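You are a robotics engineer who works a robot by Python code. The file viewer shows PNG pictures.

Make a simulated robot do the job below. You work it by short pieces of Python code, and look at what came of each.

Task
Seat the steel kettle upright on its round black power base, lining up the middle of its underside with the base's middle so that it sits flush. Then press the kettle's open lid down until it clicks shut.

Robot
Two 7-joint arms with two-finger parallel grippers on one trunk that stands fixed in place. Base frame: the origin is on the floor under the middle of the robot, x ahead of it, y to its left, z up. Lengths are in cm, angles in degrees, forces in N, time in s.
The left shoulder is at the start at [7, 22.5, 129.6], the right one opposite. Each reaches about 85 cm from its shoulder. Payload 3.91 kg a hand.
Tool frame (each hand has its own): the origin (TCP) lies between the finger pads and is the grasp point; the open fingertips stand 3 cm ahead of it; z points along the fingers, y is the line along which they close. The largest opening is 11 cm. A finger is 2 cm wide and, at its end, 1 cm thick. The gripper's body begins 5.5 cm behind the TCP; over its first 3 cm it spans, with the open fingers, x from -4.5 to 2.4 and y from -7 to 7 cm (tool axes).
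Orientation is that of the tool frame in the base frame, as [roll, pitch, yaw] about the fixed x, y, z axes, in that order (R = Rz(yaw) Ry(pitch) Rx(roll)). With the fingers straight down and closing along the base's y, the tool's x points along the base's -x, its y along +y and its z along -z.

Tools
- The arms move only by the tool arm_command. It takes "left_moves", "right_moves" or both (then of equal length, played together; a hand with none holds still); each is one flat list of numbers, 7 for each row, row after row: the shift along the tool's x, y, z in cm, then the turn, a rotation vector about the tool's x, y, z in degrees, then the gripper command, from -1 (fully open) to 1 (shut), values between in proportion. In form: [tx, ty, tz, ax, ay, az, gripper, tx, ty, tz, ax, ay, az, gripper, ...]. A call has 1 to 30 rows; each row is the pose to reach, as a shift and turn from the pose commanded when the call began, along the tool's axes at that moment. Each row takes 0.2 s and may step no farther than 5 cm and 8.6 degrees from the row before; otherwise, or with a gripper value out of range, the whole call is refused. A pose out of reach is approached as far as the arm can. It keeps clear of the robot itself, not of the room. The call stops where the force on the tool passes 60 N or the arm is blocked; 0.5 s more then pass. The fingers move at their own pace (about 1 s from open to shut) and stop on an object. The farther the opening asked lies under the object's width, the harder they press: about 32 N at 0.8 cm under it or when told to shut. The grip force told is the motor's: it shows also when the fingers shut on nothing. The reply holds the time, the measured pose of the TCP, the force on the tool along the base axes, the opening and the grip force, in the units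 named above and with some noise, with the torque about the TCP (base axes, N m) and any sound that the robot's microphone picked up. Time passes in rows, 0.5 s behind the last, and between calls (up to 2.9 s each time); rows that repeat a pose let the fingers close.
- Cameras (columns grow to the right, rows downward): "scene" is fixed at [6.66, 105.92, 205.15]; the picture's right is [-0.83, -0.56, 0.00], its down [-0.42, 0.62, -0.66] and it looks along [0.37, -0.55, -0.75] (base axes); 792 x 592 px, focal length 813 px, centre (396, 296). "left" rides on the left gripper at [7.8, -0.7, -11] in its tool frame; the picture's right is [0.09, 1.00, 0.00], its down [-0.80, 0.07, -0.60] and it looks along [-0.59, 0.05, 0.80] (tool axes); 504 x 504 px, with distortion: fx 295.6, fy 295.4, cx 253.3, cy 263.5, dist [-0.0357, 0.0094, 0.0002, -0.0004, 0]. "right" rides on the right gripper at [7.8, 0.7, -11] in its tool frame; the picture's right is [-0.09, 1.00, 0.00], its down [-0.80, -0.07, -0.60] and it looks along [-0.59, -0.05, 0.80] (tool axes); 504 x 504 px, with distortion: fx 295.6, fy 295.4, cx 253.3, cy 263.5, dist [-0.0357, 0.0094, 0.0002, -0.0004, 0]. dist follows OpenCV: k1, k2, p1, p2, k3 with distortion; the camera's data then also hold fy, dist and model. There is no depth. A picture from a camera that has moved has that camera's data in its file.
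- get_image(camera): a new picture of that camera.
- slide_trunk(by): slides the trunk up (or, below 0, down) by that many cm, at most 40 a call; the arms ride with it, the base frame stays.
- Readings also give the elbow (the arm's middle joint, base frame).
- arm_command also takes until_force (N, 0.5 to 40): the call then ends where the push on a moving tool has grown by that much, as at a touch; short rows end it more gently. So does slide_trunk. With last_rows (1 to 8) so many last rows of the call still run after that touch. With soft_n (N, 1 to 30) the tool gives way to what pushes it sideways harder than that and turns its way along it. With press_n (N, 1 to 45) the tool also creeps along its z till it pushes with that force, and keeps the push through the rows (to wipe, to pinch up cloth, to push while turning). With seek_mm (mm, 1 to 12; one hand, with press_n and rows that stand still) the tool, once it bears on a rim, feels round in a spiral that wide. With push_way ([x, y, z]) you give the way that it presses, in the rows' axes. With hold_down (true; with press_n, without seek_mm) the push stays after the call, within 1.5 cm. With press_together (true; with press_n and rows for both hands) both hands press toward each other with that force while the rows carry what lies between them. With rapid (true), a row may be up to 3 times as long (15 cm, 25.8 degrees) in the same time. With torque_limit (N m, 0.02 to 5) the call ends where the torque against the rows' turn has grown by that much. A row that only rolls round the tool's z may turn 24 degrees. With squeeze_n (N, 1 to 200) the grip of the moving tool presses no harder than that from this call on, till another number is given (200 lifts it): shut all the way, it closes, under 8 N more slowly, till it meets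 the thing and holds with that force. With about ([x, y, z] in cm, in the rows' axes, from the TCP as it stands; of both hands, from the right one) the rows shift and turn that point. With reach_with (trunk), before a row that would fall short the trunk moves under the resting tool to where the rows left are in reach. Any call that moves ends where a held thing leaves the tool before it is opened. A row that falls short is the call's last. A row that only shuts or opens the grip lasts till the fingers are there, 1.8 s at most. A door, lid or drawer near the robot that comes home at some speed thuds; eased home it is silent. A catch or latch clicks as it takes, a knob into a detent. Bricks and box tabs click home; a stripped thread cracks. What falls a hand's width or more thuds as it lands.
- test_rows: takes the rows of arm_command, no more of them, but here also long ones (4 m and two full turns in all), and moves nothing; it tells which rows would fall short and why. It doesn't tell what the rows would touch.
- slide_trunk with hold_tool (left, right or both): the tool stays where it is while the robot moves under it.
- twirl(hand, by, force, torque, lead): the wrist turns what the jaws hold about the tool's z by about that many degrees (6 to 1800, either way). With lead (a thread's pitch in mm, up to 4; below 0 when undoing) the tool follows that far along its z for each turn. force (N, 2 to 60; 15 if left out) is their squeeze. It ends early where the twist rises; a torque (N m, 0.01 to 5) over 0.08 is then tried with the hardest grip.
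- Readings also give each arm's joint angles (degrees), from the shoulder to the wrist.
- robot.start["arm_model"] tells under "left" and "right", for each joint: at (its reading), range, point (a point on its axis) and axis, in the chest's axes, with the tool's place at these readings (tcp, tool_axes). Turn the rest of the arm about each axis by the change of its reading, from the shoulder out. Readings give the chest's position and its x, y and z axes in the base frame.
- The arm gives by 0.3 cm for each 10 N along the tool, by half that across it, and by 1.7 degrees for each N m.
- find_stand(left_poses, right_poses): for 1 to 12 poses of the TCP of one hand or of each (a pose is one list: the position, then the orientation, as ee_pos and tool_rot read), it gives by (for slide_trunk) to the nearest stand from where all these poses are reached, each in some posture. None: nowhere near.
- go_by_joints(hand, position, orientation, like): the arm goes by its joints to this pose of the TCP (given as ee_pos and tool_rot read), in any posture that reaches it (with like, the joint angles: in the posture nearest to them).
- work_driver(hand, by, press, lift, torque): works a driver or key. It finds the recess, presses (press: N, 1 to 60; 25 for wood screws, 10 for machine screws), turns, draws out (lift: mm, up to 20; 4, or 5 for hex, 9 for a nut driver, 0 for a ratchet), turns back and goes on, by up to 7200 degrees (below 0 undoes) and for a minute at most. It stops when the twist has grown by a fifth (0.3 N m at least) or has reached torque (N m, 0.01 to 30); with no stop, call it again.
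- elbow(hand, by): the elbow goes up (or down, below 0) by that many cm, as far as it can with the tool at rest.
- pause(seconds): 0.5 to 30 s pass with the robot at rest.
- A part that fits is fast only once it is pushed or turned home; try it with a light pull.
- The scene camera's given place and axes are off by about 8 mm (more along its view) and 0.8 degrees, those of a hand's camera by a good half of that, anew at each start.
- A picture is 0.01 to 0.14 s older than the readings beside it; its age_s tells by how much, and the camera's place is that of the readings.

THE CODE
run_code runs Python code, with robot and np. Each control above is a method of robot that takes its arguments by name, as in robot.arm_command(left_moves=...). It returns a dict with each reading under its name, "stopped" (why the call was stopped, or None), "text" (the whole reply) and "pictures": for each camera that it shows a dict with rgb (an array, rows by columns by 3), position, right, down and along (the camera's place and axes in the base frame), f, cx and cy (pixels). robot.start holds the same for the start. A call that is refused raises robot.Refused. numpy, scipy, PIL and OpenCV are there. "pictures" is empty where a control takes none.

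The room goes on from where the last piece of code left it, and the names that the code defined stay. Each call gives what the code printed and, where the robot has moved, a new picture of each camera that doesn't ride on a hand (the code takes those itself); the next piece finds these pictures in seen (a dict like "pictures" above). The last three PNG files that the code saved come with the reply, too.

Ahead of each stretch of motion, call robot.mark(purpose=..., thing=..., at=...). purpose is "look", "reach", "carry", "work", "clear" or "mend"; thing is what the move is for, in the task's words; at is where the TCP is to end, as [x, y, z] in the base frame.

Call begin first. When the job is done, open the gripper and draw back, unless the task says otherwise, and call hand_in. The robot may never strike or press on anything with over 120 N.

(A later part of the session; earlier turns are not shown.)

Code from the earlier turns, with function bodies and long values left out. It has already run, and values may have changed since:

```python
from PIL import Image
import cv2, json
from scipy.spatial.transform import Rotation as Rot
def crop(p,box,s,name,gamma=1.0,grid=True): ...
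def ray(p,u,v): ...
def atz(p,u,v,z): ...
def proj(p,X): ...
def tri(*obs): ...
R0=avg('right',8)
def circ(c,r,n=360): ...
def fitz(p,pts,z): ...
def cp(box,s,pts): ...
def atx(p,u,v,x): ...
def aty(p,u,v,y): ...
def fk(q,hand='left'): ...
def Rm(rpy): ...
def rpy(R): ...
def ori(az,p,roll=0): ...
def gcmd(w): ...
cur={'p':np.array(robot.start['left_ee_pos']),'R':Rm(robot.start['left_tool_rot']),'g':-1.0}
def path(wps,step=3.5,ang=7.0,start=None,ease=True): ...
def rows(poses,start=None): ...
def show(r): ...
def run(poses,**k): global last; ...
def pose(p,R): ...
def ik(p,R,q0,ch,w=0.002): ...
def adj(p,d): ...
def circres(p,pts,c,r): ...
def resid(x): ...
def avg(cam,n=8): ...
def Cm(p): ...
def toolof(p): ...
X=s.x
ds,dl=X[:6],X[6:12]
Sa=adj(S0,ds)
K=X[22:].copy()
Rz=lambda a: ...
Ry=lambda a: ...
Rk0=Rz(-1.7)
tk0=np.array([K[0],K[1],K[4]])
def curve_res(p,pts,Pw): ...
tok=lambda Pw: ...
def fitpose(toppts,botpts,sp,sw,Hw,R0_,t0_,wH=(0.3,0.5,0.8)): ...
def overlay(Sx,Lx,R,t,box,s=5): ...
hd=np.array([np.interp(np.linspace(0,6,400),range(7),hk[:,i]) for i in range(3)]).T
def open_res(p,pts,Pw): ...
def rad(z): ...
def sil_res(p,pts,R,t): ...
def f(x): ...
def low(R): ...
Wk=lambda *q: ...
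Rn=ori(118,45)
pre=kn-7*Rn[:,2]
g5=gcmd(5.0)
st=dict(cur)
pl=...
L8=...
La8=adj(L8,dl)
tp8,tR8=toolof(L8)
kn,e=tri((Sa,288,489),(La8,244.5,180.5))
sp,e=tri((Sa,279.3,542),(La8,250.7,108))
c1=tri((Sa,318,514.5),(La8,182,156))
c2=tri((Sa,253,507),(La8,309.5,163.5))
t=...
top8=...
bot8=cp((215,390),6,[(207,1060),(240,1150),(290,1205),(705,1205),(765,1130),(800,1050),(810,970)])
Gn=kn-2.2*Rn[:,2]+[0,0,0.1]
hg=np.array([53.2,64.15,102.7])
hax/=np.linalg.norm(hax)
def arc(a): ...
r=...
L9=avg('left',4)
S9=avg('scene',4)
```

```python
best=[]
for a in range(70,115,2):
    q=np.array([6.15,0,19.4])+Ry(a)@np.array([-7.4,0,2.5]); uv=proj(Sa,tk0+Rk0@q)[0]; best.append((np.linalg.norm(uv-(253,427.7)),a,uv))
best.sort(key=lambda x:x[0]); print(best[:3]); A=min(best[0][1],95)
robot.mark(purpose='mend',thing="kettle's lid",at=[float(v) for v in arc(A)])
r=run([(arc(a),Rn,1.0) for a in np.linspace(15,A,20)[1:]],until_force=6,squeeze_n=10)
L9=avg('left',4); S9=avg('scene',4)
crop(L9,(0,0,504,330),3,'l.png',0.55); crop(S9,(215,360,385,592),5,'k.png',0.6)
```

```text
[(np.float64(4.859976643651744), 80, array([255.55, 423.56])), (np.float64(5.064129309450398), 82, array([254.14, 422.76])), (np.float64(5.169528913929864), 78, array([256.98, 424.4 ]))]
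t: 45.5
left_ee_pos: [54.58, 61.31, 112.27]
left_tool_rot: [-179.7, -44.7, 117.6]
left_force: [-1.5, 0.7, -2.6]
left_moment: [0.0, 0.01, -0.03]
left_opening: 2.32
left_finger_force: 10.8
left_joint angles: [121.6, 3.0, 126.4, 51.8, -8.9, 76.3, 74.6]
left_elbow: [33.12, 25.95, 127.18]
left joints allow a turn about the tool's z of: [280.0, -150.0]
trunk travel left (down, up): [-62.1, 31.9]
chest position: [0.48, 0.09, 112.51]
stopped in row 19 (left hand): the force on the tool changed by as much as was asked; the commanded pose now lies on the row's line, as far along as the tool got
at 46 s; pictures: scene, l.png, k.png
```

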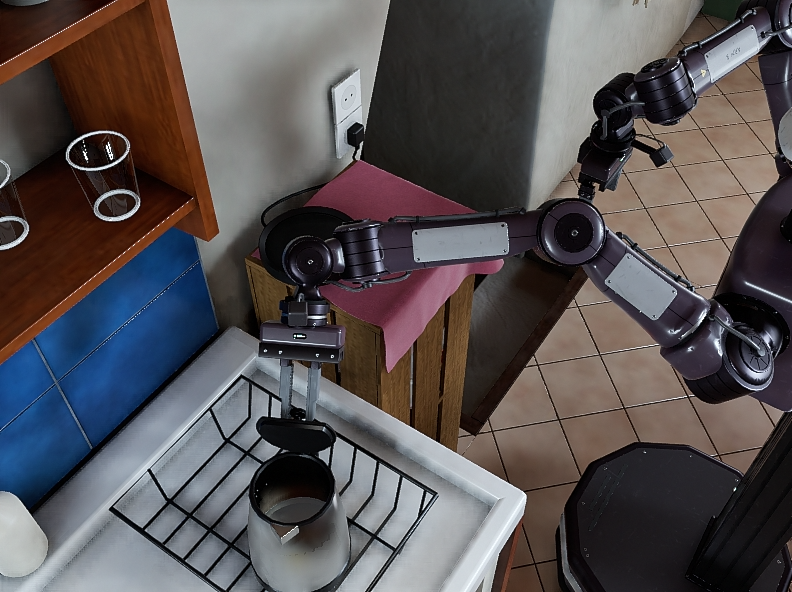

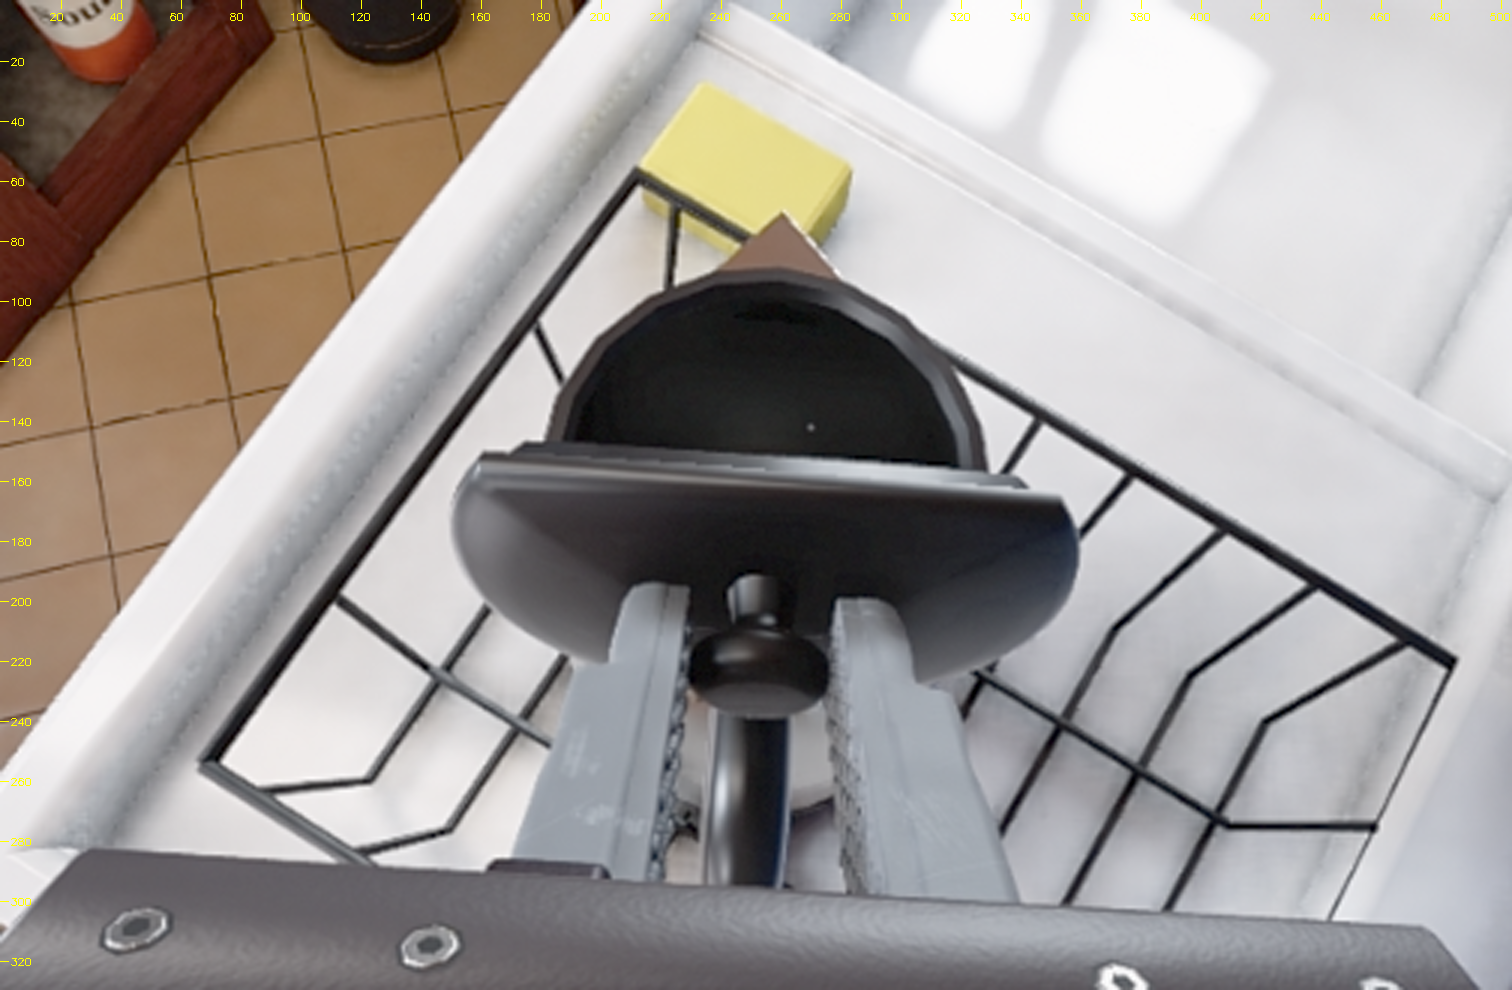

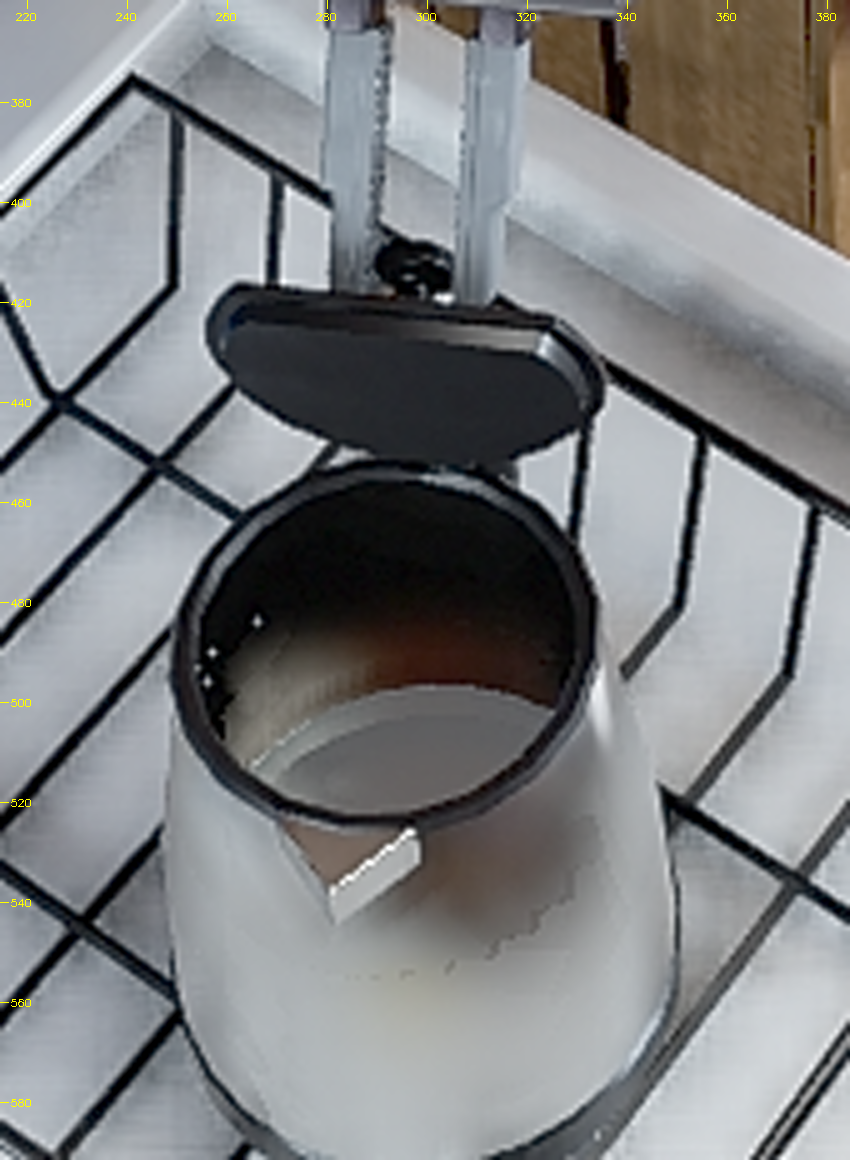

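```python
Ra0=adj(R0,X[12:18])
print(tri((Sa,382,327),(Ra0,474,236)),tri((Sa,486,216),(Ra0,272,250)))
bin_=cp((235,175),7,[(211,490),(235,410),(310,335),(420,280),(550,259),(680,282),(790,345),(850,430),(862,500),(835,585),(750,660),(640,708),(500,724),(380,703),(280,650),(228,570)])
bout=cp((235,175),7,[(167,490),(190,395),(260,310),(400,243),(550,218),(700,240),(820,320),(885,420),(893,520),(860,620),(790,690),(660,760),(510,787),(380,770),(260,705),(190,620)])
for z in (99.5,100.5,101.5,102.5): print(z,fitz(Sa,bin_,z),fitz(Sa,bout,z))
Rk=Rot.from_rotvec(np.radians(4.2)*np.array([np.cos(np.radians(8)),np.sin(np.radians(8)),0])).as_matrix()@Rz(-61.7)
kc=np.array([50.3,69.55,102.9])-Rk[:,2]*19.23
print(kc,Wk(-7.65,0,18.95),Wk(6.15,0,19.4),Wk(-1.2,0,21.9),Wk(8.3,0,18.9))
for dz in (0,10,17):
  for az in (-30,-45,-60):
    a=np.radians(az-90); e=np.array([79.5+8.3*np.cos(a),28+8.3*np.sin(a),120.5-dz])
    w=[(Wk(15,0,30),ori(118,45),0),(Wk(14,-8,25),ori(70,22,-40),0),(Wk(8.3,-8,19),ori(28,0,-78),0),(Wk(8.3,0,19),ori(28,0,-78),0),((54,61,118-dz),ori(28,0,-78),0),((60,50,128-dz),ori(10,0,-78),0),(e+[0,0,6],ori(az,0,-78),0),(e,ori(az,0,-78),0)]
    print(dz,az,robot.test_rows(left_moves=rows([(np.array(a),b,c) for a,b,c in w]))['text'])
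```

```text
(array([58.16, 36.04, 99.39]), [0.0, 0.0]) (array([57.75,  2.03, 99.21]), [0.35, 0.35])
99.5 (array([80.33, 27.14,  8.63]), np.float64(0.22684232204111154)) (array([80.4 , 27.36, 10.15]), np.float64(0.5834332342624133))
100.5 (array([79.65, 27.88,  8.55]), np.float64(0.22471485526915025)) (array([79.72, 28.11, 10.05]), np.float64(0.5779614378812035))
101.5 (array([78.96, 28.63,  8.47]), np.float64(0.22258738799387068)) (array([79.03, 28.85,  9.96]), np.float64(0.5724896418910745))
102.5 (array([78.28, 29.37,  8.38]), np.float64(0.22045992115183033)) (array([78.34, 29.59,  9.86]), np.float64(0.5670178451079142))
[50.1  70.94 83.72] [ 46.67  76.29 103.15] [ 53.22  64.14 102.65] [ 49.76  70.41 105.65] [ 54.23  62.29 102.  ]
0 -30 left hand would fall short: row 2, 3 (row 2: the arm would meet the robot's body; short by 3.1 cm and 16.0 degrees; another posture of the arm reaches the last pose; with reach_with the robot looks for a place from which the rows are in reach)
0 -45 left hand would fall short: row 2, 3 (row 2: the arm would meet the robot's body; short by 3.1 cm and 16.0 degrees; another posture of the arm reaches the last pose; with reach_with the robot looks for a place from which the rows are in reach)
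0 -60 left hand would fall short: row 2, 3, 7, 8 (row 2: the arm would meet the robot's body; short by 3.1 cm and 16.0 degrees; another posture of the arm reaches the last pose; with reach_with the robot looks for a place from which the rows are in reach)
10 -30 left hand would fall short: row 2, 3 (row 2: the arm would meet the robot's body; short by 3.1 cm and 16.0 degrees; another posture of the arm reaches the last pose; with reach_with the robot looks for a place from which the rows are in reach)
10 -45 left hand would fall short: row 2, 3 (row 2: the arm would meet the robot's body; short by 3.1 cm and 16.0 degrees; another posture of the arm reaches the last pose; with reach_with the robot looks for a place from which the rows are in reach)
10 -60 left hand would fall short: row 2, 3, 7, 8 (row 2: the arm would meet the robot's body; short by 3.1 cm and 16.0 degrees; another posture of the arm reaches the last pose; with reach_with the robot looks for a place from which the rows are in reach)
17 -30 left hand would fall short: row 2, 3 (row 2: the arm would meet the robot's body; short by 3.1 cm and 16.0 degrees; another posture of the arm reaches the last pose; with reach_with the robot looks for a place from which the rows are in reach)
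17 -45 left hand would fall short: row 2, 3 (row 2: the arm would meet the robot's body; short by 3.1 cm and 16.0 degrees; another posture of the arm reaches the last pose; with reach_with the robot looks for a place from which the rows are in reach)
17 -60 left hand would fall short: row 2, 3 (row 2: the arm would meet the robot's body; short by 3.1 cm and 16.0 degrees; another posture of the arm reaches the last pose; with reach_with the robot looks for a place from which the rows are in reach)
at 46 s; pictures: scene
```

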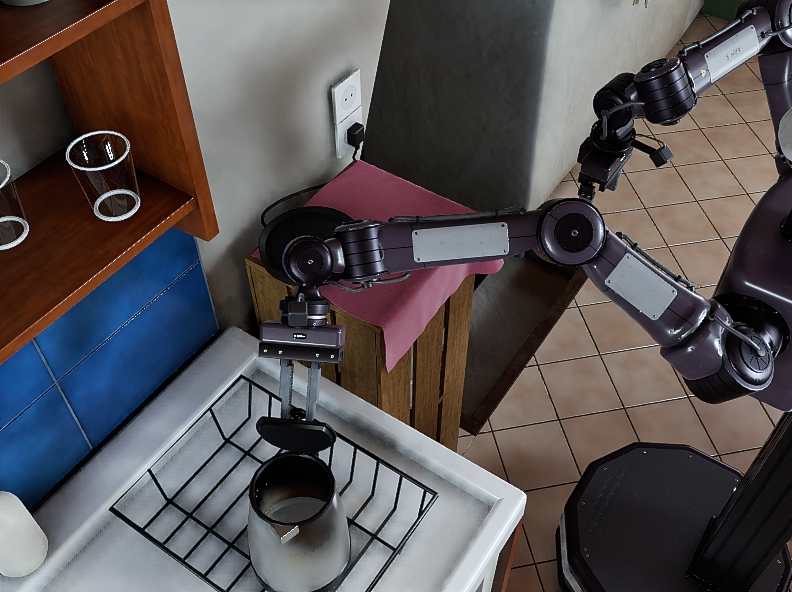

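```python
Rs=Rk@ori(90,0,-90+10)   # fingers along the hinge axis, closing across the top arm, top leaning outward
print(Rk.T@Rs, Rs)
g4=gcmd(4.4)
def clear(pl):
    # least distance of hand points to lid, knob, handle and body
    hp=np.array([(a,b,c) for a in(-1,1) for b in(-3.7,-2.2,2.2,3.7) for c in(3,0,-3)]+[(a,b,c) for a in(-4.5,-1,2.4) for b in(-5.8,-3,0,3,5.8) for c in(-5.5,-8,-11)]+[(7.8+a,-.7+b,-11+c) for a in(-1.5,2.5) for b in(-1.5,1.5) for c in(-2,1.5)])
    lid=np.array([np.array([6.15,0,19.4])+Ry(82)@(np.array([r*np.cos(t),r*np.sin(t),19.9])-[6.15,0,19.4]) for r in(0,2,4,5.8) for t in np.linspace(0,6.28,50) if r*np.cos(t)>-3.7]+[(8.8,b,26.5+c) for b in(-1.2,0,1.2) for c in(-1.2,0,1.2)])
    out=[]
    for p,R,g in pl:
        Q=(hp@R.T+p-kc)@Rk
        out.append((np.linalg.norm(Q[:,None]-lid,axis=2).min(),np.linalg.norm(Q[:,None]-hd[::5],axis=2).min()-1.15,np.hypot(np.hypot(Q[:,0],Q[:,1])-rad(Q[:,2]),np.maximum(Q[:,2]-19.3,0)).min()))
    return np.array(out)
cands={
'a':[(Wk(14,0,30),ori(112,42,-4),g4),(Wk(14,-2,27),ori(70,22,-40),g4),(Wk(8.4,-7,19),Rs,g4)],
'b':[(Wk(14,0,30),ori(112,42,-4),g4),(Wk(13,-3,27),ori(62,25,-45),g4),(Wk(8.4,-7,19),Rs,g4)],
'c':[(Wk(14,0,30),ori(112,42,-4),g4),(Wk(13,-2,28),ori(55,28,-60),g4),(Wk(10,-6.5,23),ori(38,10,-72),g4),(Wk(8.4,-7,19),Rs,g4)]}
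st=dict(cur); st['g']=g4
for k,w in cands.items():
    pl=path(w,step=2.5,ang=7,start=st); print(k,len(pl),clear(pl).min(0),robot.test_rows(left_moves=rows(pl+[(Wk(8.4,-.8,19),Rs,g4)]))['text'])
print(clear([(Wk(8.3,-.8,18.9),Rs,g4)]))
```

```text
[[-0.98  0.17  0.  ]
 [ 0.   -0.    1.  ]
 [ 0.17  0.98 -0.  ]] [[-0.46  0.09  0.88]
 [ 0.85 -0.22  0.47]
 [ 0.24  0.97  0.03]]
a 18 [0.97 1.65 1.58] every row is in reach
b 18 [0.98 2.13 1.58] every row is in reach
c 18 [1.   3.05 1.58] every row is in reach
[[1.23 0.84 0.42]]
at 46 s; pictures: scene
```

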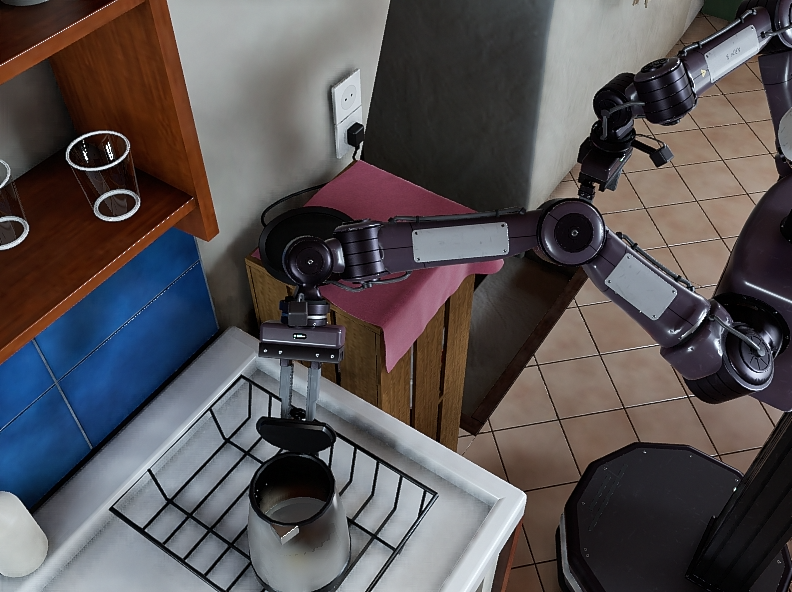

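```python
cur.update(p=toolof(L9)[0]+[0.03,-0.02,0.06],R=Rn)
st=dict(cur); st['g']=g4
pl=[(cur['p'],cur['R'],g4)]+path(cands['c'],step=2.5,ang=7,start=st)
robot.mark(purpose='reach',thing='steel kettle',at=[float(v) for v in pl[-1][0]])
r=run(pl,squeeze_n=200)
L10=avg('left',6); S10=avg('scene',6); print(toolof(L10)[0],cur['p'])
overlay(S10,L10,Rk,kc,(215,380,455,592))
```

```text
t: 50.3
left_ee_pos: [47.99, 58.58, 101.84]
left_tool_rot: [88.8, -13.8, 118.8]
left_force: [0.7, 0.6, 0.3]
left_moment: [-0.02, 0.0, 0.05]
left_opening: 4.43
left_finger_force: 0.0
left_joint angles: [120.6, 1.9, 122.6, 117.2, 32.4, -77.4, 90.8]
left_elbow: [33.39, 25.24, 126.86]
left joints allow a turn about the tool's z of: [360.0, -170.0]
trunk travel left (down, up): [-62.1, 31.9]
chest position: [0.29, 0.18, 112.54]
[ 47.99  58.66 101.82] [ 48.11  58.88 101.92]
at 50 s; pictures: scene, k.png, l.png
```

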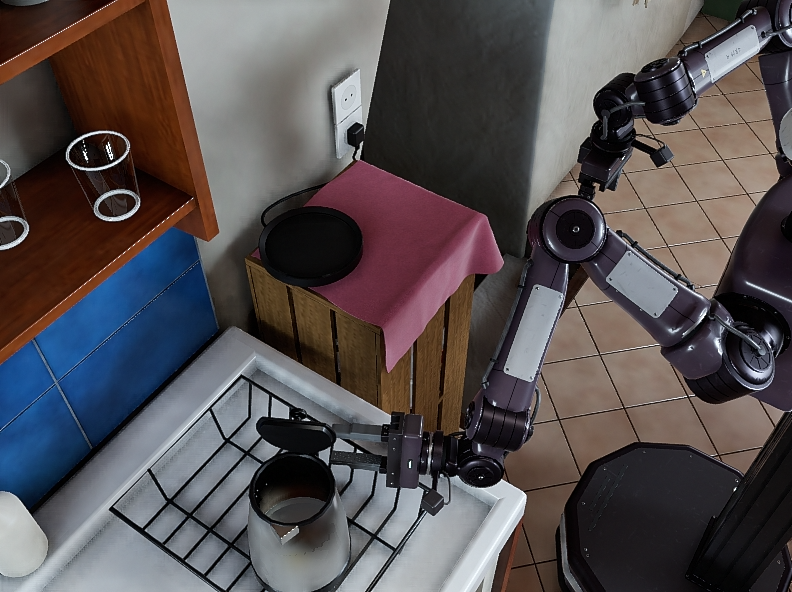

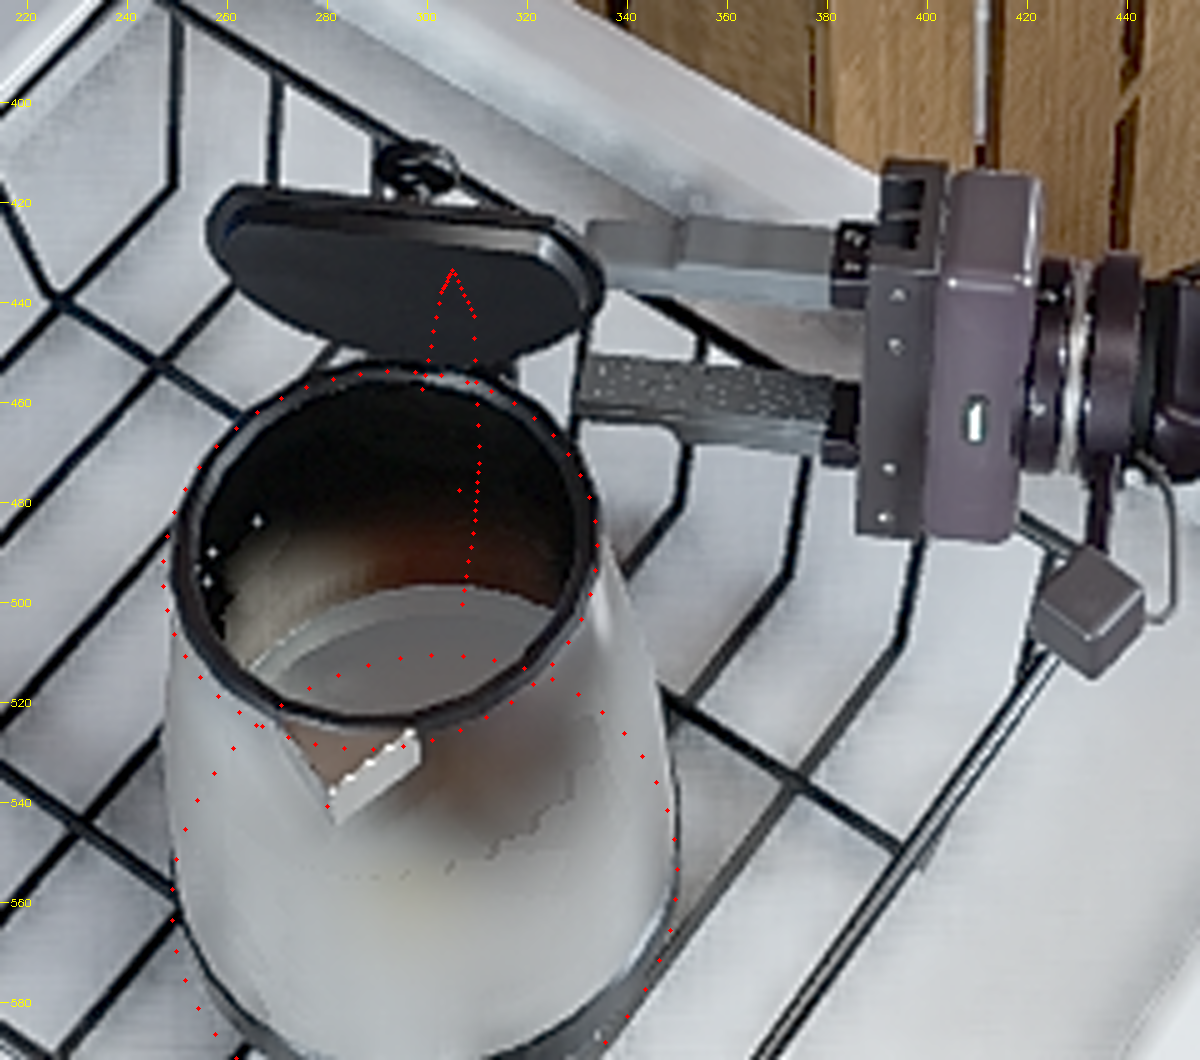

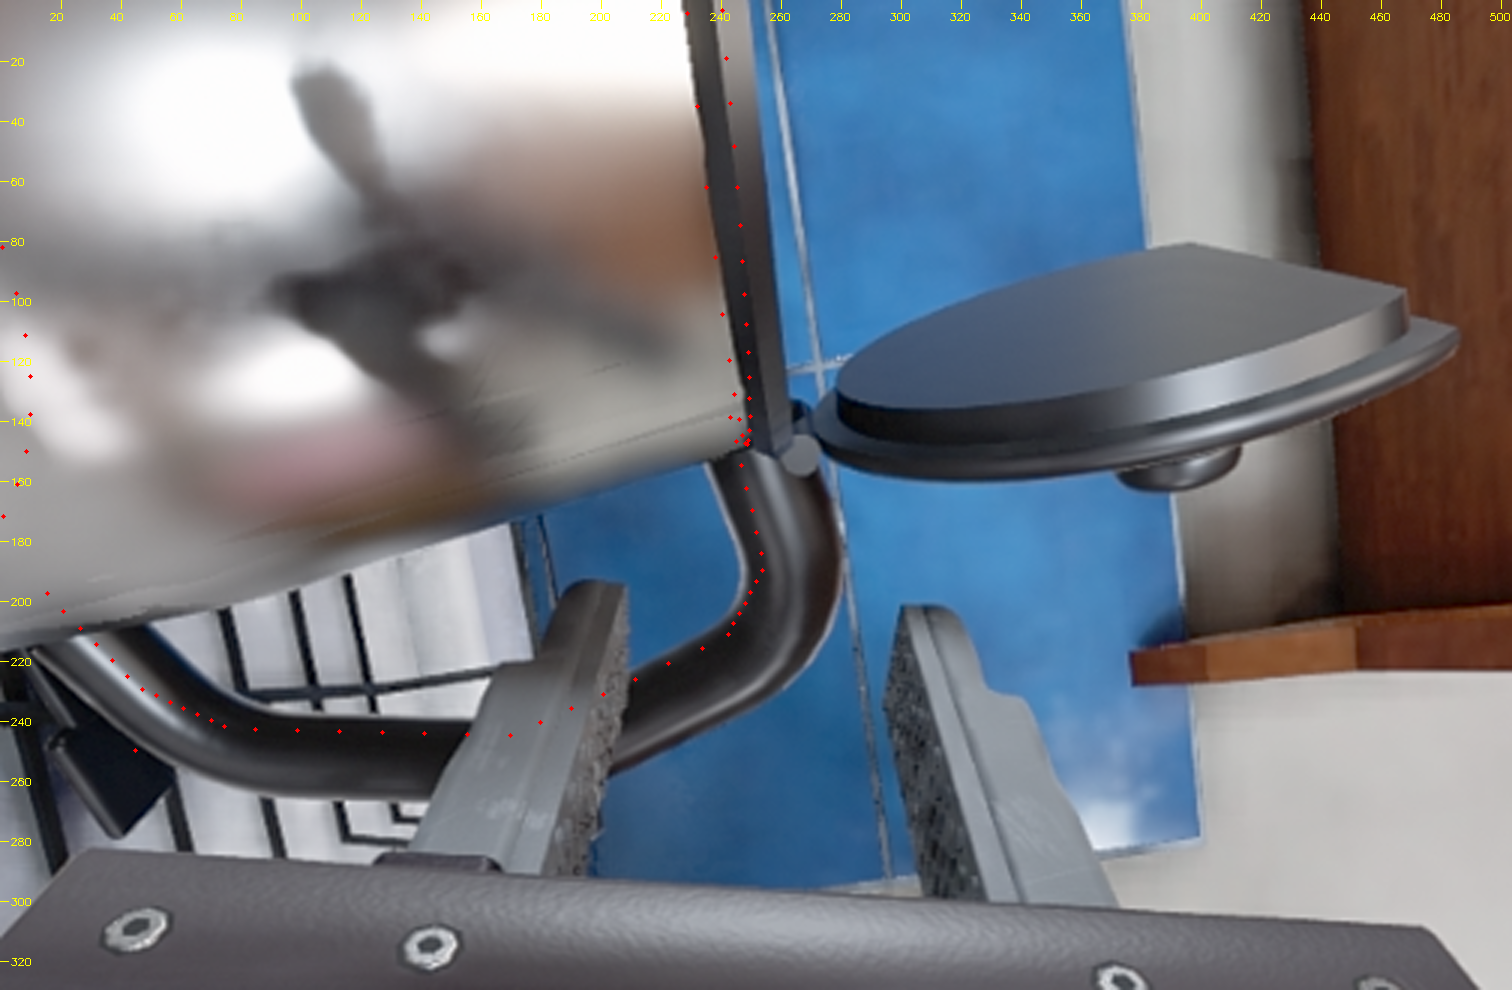

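```python
La10=adj(L10,dl); tp10,tR10=toolof(L10)
kn10,e=tri((Sa,298,413),(La10,392,154)); print('knob',kn10,e,tR10.T@(kn10-tp10))
c10,e=tri((Sa,325.5,423.5),(La10,485,110)); print('lid corner',c10,e,tR10.T@(c10-tp10))
print([proj(La10,tp10+tR10@t) for t in [(1,2.28,2.92),(1,-2.28,2.92)]],'seen (300.5,201.5),(208.5,194.3)')
zh=(tR10.T@(kn10-tp10))[2]; print(zh, tR10.T@(Wk(8.3,0,19)-tp10))
sc=60; us=np.arange(7,-8,-1/sc); vs=np.arange(9,-9,-1/sc); UU,VV=np.meshgrid(us,vs)
uv=proj(La10,tp10+np.c_[UU.ravel(),VV.ravel(),np.full(UU.size,zh)]@tR10.T).reshape(*UU.shape,2).astype(np.float32)
im=cv2.remap(((L10['rgb']/255)**.6*255).astype(np.uint8),uv[...,0],uv[...,1],cv2.INTER_CUBIC)
for x in range(-7,7): cv2.line(im,((7-x)*sc,0),((7-x)*sc,1080),(0,160,0),1); cv2.putText(im,str(x),((7-x)*sc-8,12),0,.45,(255,0,0),1)
for y in range(-8,9): cv2.line(im,(0,(9-y)*sc),(900,(9-y)*sc),(0,160,0),1); cv2.putText(im,str(y),(2,(9-y)*sc),0,.45,(255,0,0),1)
for sg in (1,-1): cv2.rectangle(im,(6*sc,int((9-sg*2.2)*sc)),(8*sc,int((9-sg*3.3)*sc)),(255,0,0),2)
Image.fromarray(im).save('h.png')
```

```text
knob [ 53.76  62.5  110.5 ] [0.05, 0.05] [2.65 8.14 7.08]
lid corner [ 48.65  62.82 112.47] [0.11, 0.11] [5.78 9.49 2.78]
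[array([[298.76, 200.07]]), array([[207.5 , 192.63]])] seen (300.5,201.5),(208.5,194.3)
7.078287614255167 [0.23 0.08 7.21]
at 50 s; pictures: h.png
```

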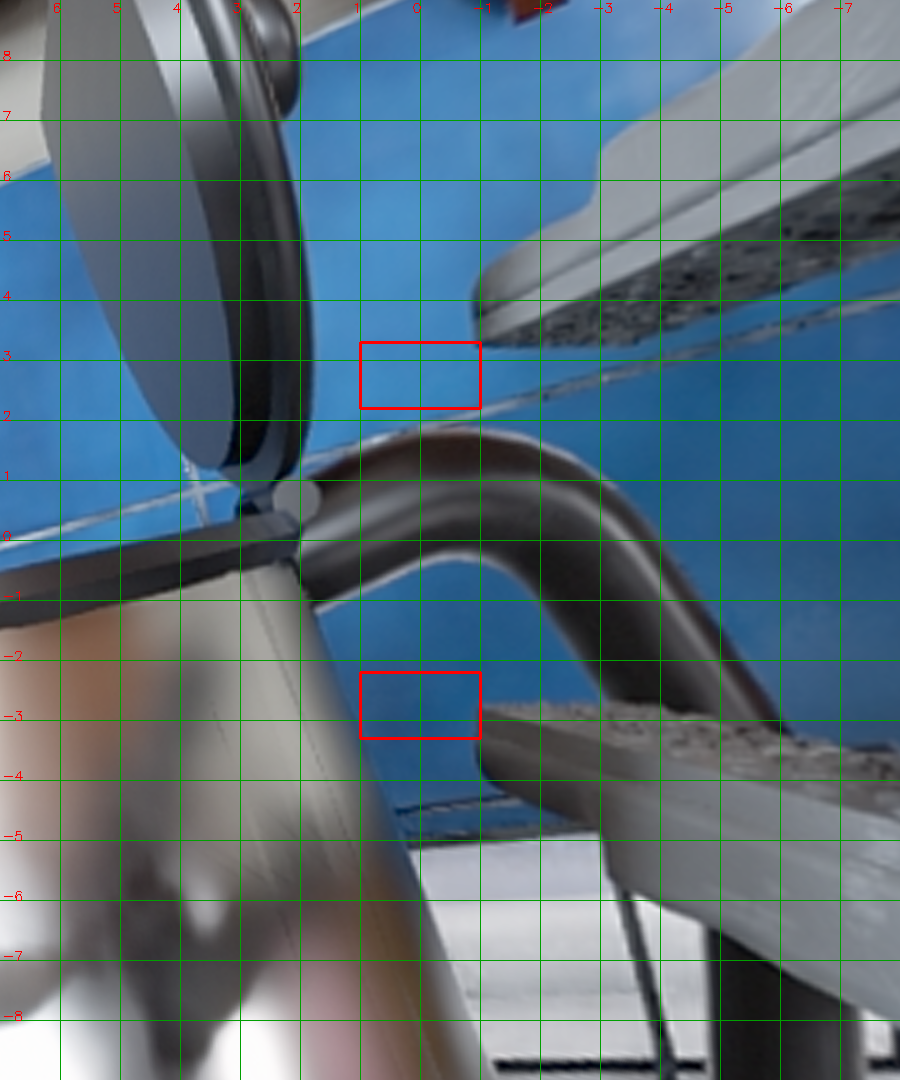

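```python
cur.update(p=tp10.copy())
G2=tp10+Rs@np.array([0.2,0.5,6.6]); g38=gcmd(3.8)
robot.mark(purpose='reach',thing='steel kettle',at=[float(v) for v in G2])
r=run(path([(tp10+Rs@np.array([0.15,0.5,2.2]),Rs,g38),(G2,Rs,g38)],step=1.2),until_force=4)
if r['stopped'] is None:
    L11a=avg('left',2)
    r=run([(G2,Rs,1.0)],squeeze_n=200)
L11=avg('left',6); S11=avg('scene',6); print(toolof(L11)[0],cur['p'])
crop(L11,(0,0,504,330),3,'l.png',0.6); crop(S11,(215,380,455,592),5,'k.png',0.6)
```

```text
t: 53.6
left_ee_pos: [53.77, 61.83, 102.54]
left_tool_rot: [88.4, -13.9, 118.8]
left_force: [0.2, -0.1, 0.0]
left_moment: [0.01, -0.05, -0.02]
left_opening: 3.83
left_finger_force: 0.2
left_joint angles: [125.6, 10.3, 129.5, 104.3, 24.4, -67.1, 88.5]
left_elbow: [31.49, 29.56, 128.88]
left joints allow a turn about the tool's z of: [360.0, -160.0]
trunk travel left (down, up): [-62.1, 31.9]
chest position: [0.31, 0.21, 112.54]
t: 54.9
left_ee_pos: [53.88, 61.81, 102.45]
left_tool_rot: [88.7, -12.8, 118.6]
left_force: [0.3, -1.1, -3.8]
left_mean force: [-0.28, -0.25, -0.36]
left_moment: [-0.38, -0.24, 0.0]
left_opening: 2.74
left_finger_force: 32.1
left_joint angles: [125.7, 10.4, 129.5, 104.4, 24.9, -67.0, 88.9]
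left_elbow: [31.12, 29.4, 128.58]
left joints allow a turn about the tool's z of: [360.0, -160.0]
trunk travel left (down, up): [-62.1, 31.9]
chest position: [0.52, 0.32, 112.67]
[ 53.83  61.96 102.38] [ 53.75  61.84 102.52]
at 55 s; pictures: scene, l.png, k.png
```

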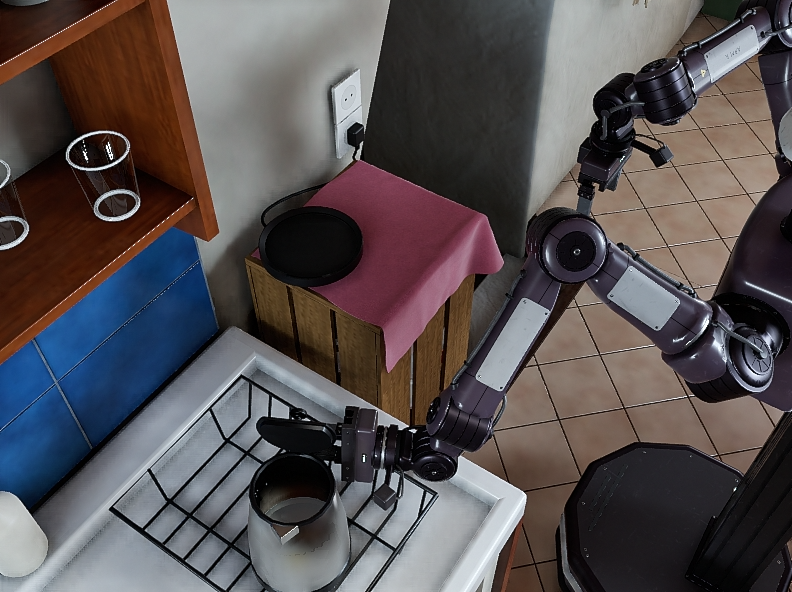

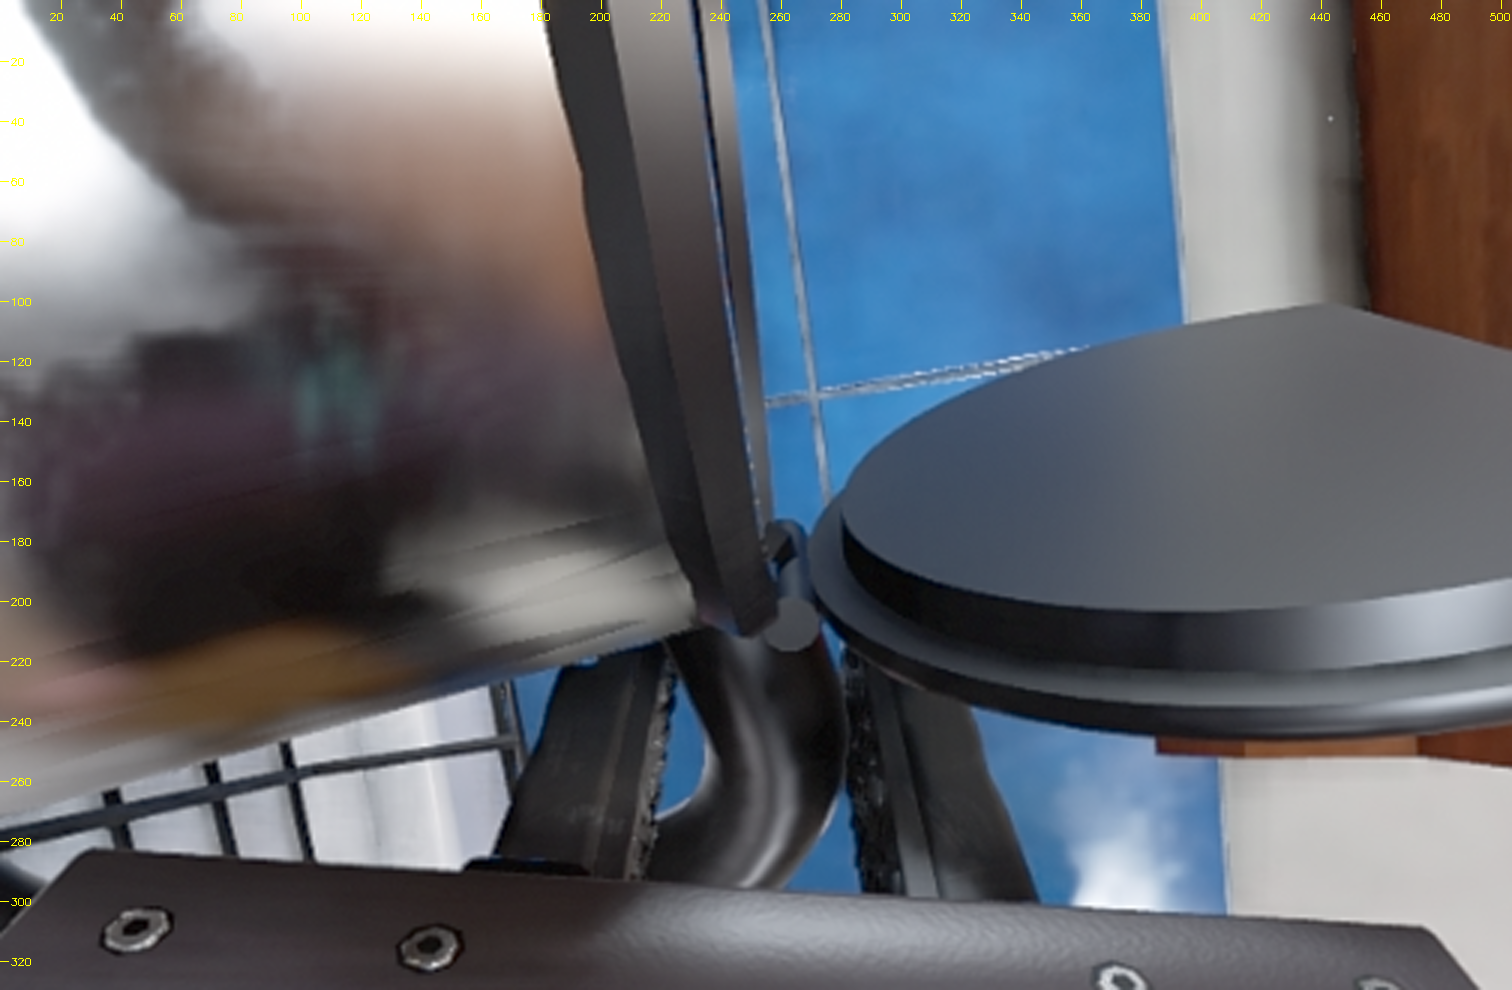

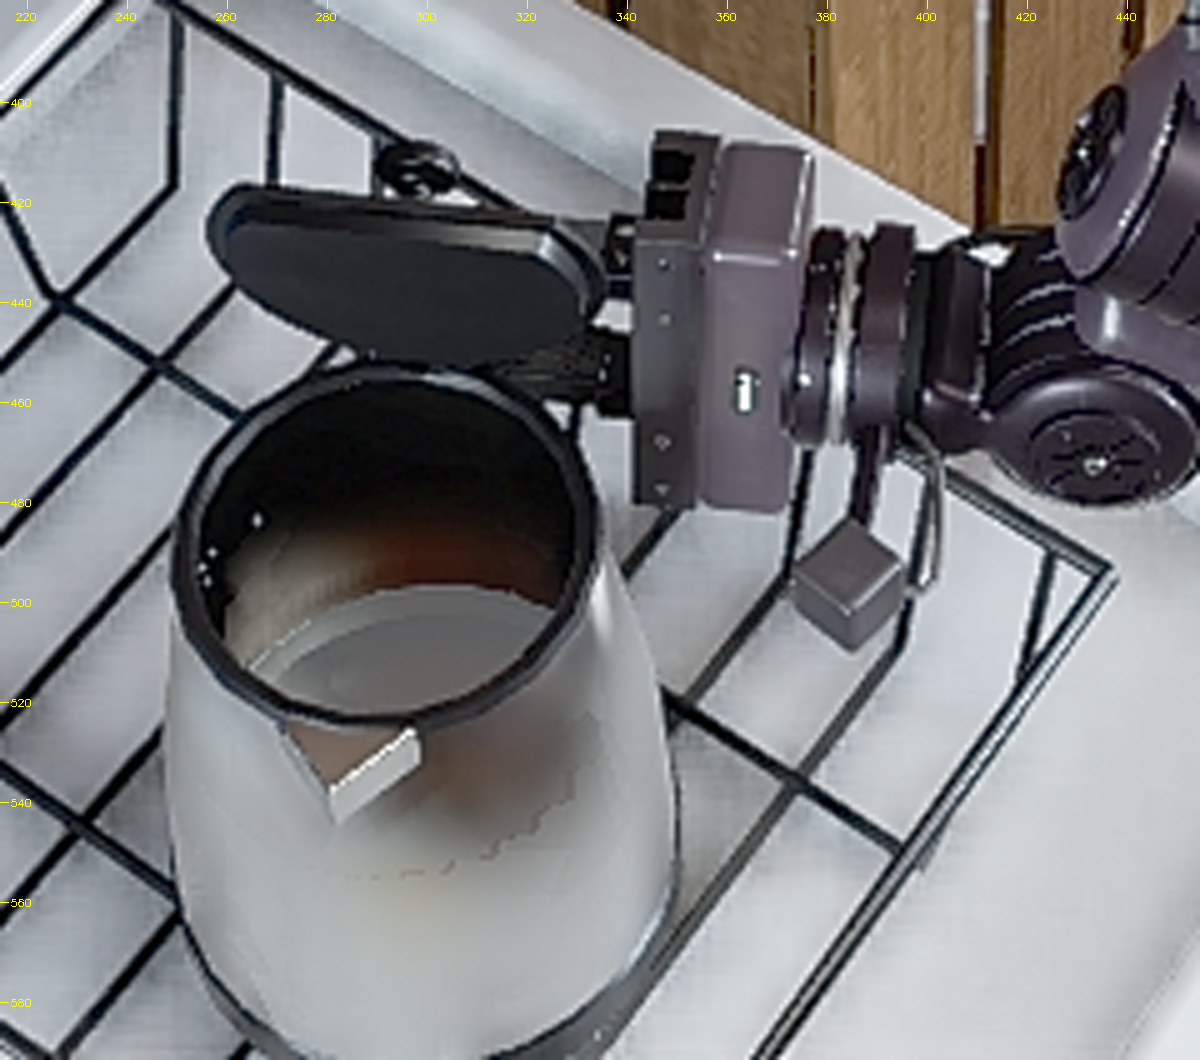

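```python
robot.mark(purpose='carry',thing='steel kettle',at=[float(v) for v in G2+[0,0,4]])
r=run(path([(G2+[0,0,4],Rs,1.0)],step=0.6))
L12=avg('left',4); S12=avg('scene',6); print(toolof(L12)[0],cur['p'])
crop(L12,(0,0,504,330),3,'l.png',0.6); crop(S12,(215,360,455,592),5,'k.png',0.6)
```

```text
t: 57.6
left_ee_pos: [53.83, 61.87, 106.51]
left_tool_rot: [88.4, -13.5, 118.5]
left_force: [0.3, -0.5, -12.3]
left_moment: [-0.75, -0.29, -0.02]
left_opening: 2.8
left_finger_force: 31.8
left_joint angles: [128.9, 5.9, 124.2, 106.1, 28.8, -63.4, 89.2]
left_elbow: [30.92, 27.33, 130.69]
left joints allow a turn about the tool's z of: [360.0, -150.0]
trunk travel left (down, up): [-62.1, 31.9]
chest position: [0.6, 0.29, 112.63]
[ 53.86  62.07 106.65] [ 53.75  61.84 106.52]
at 58 s; pictures: scene, l.png, k.png
```

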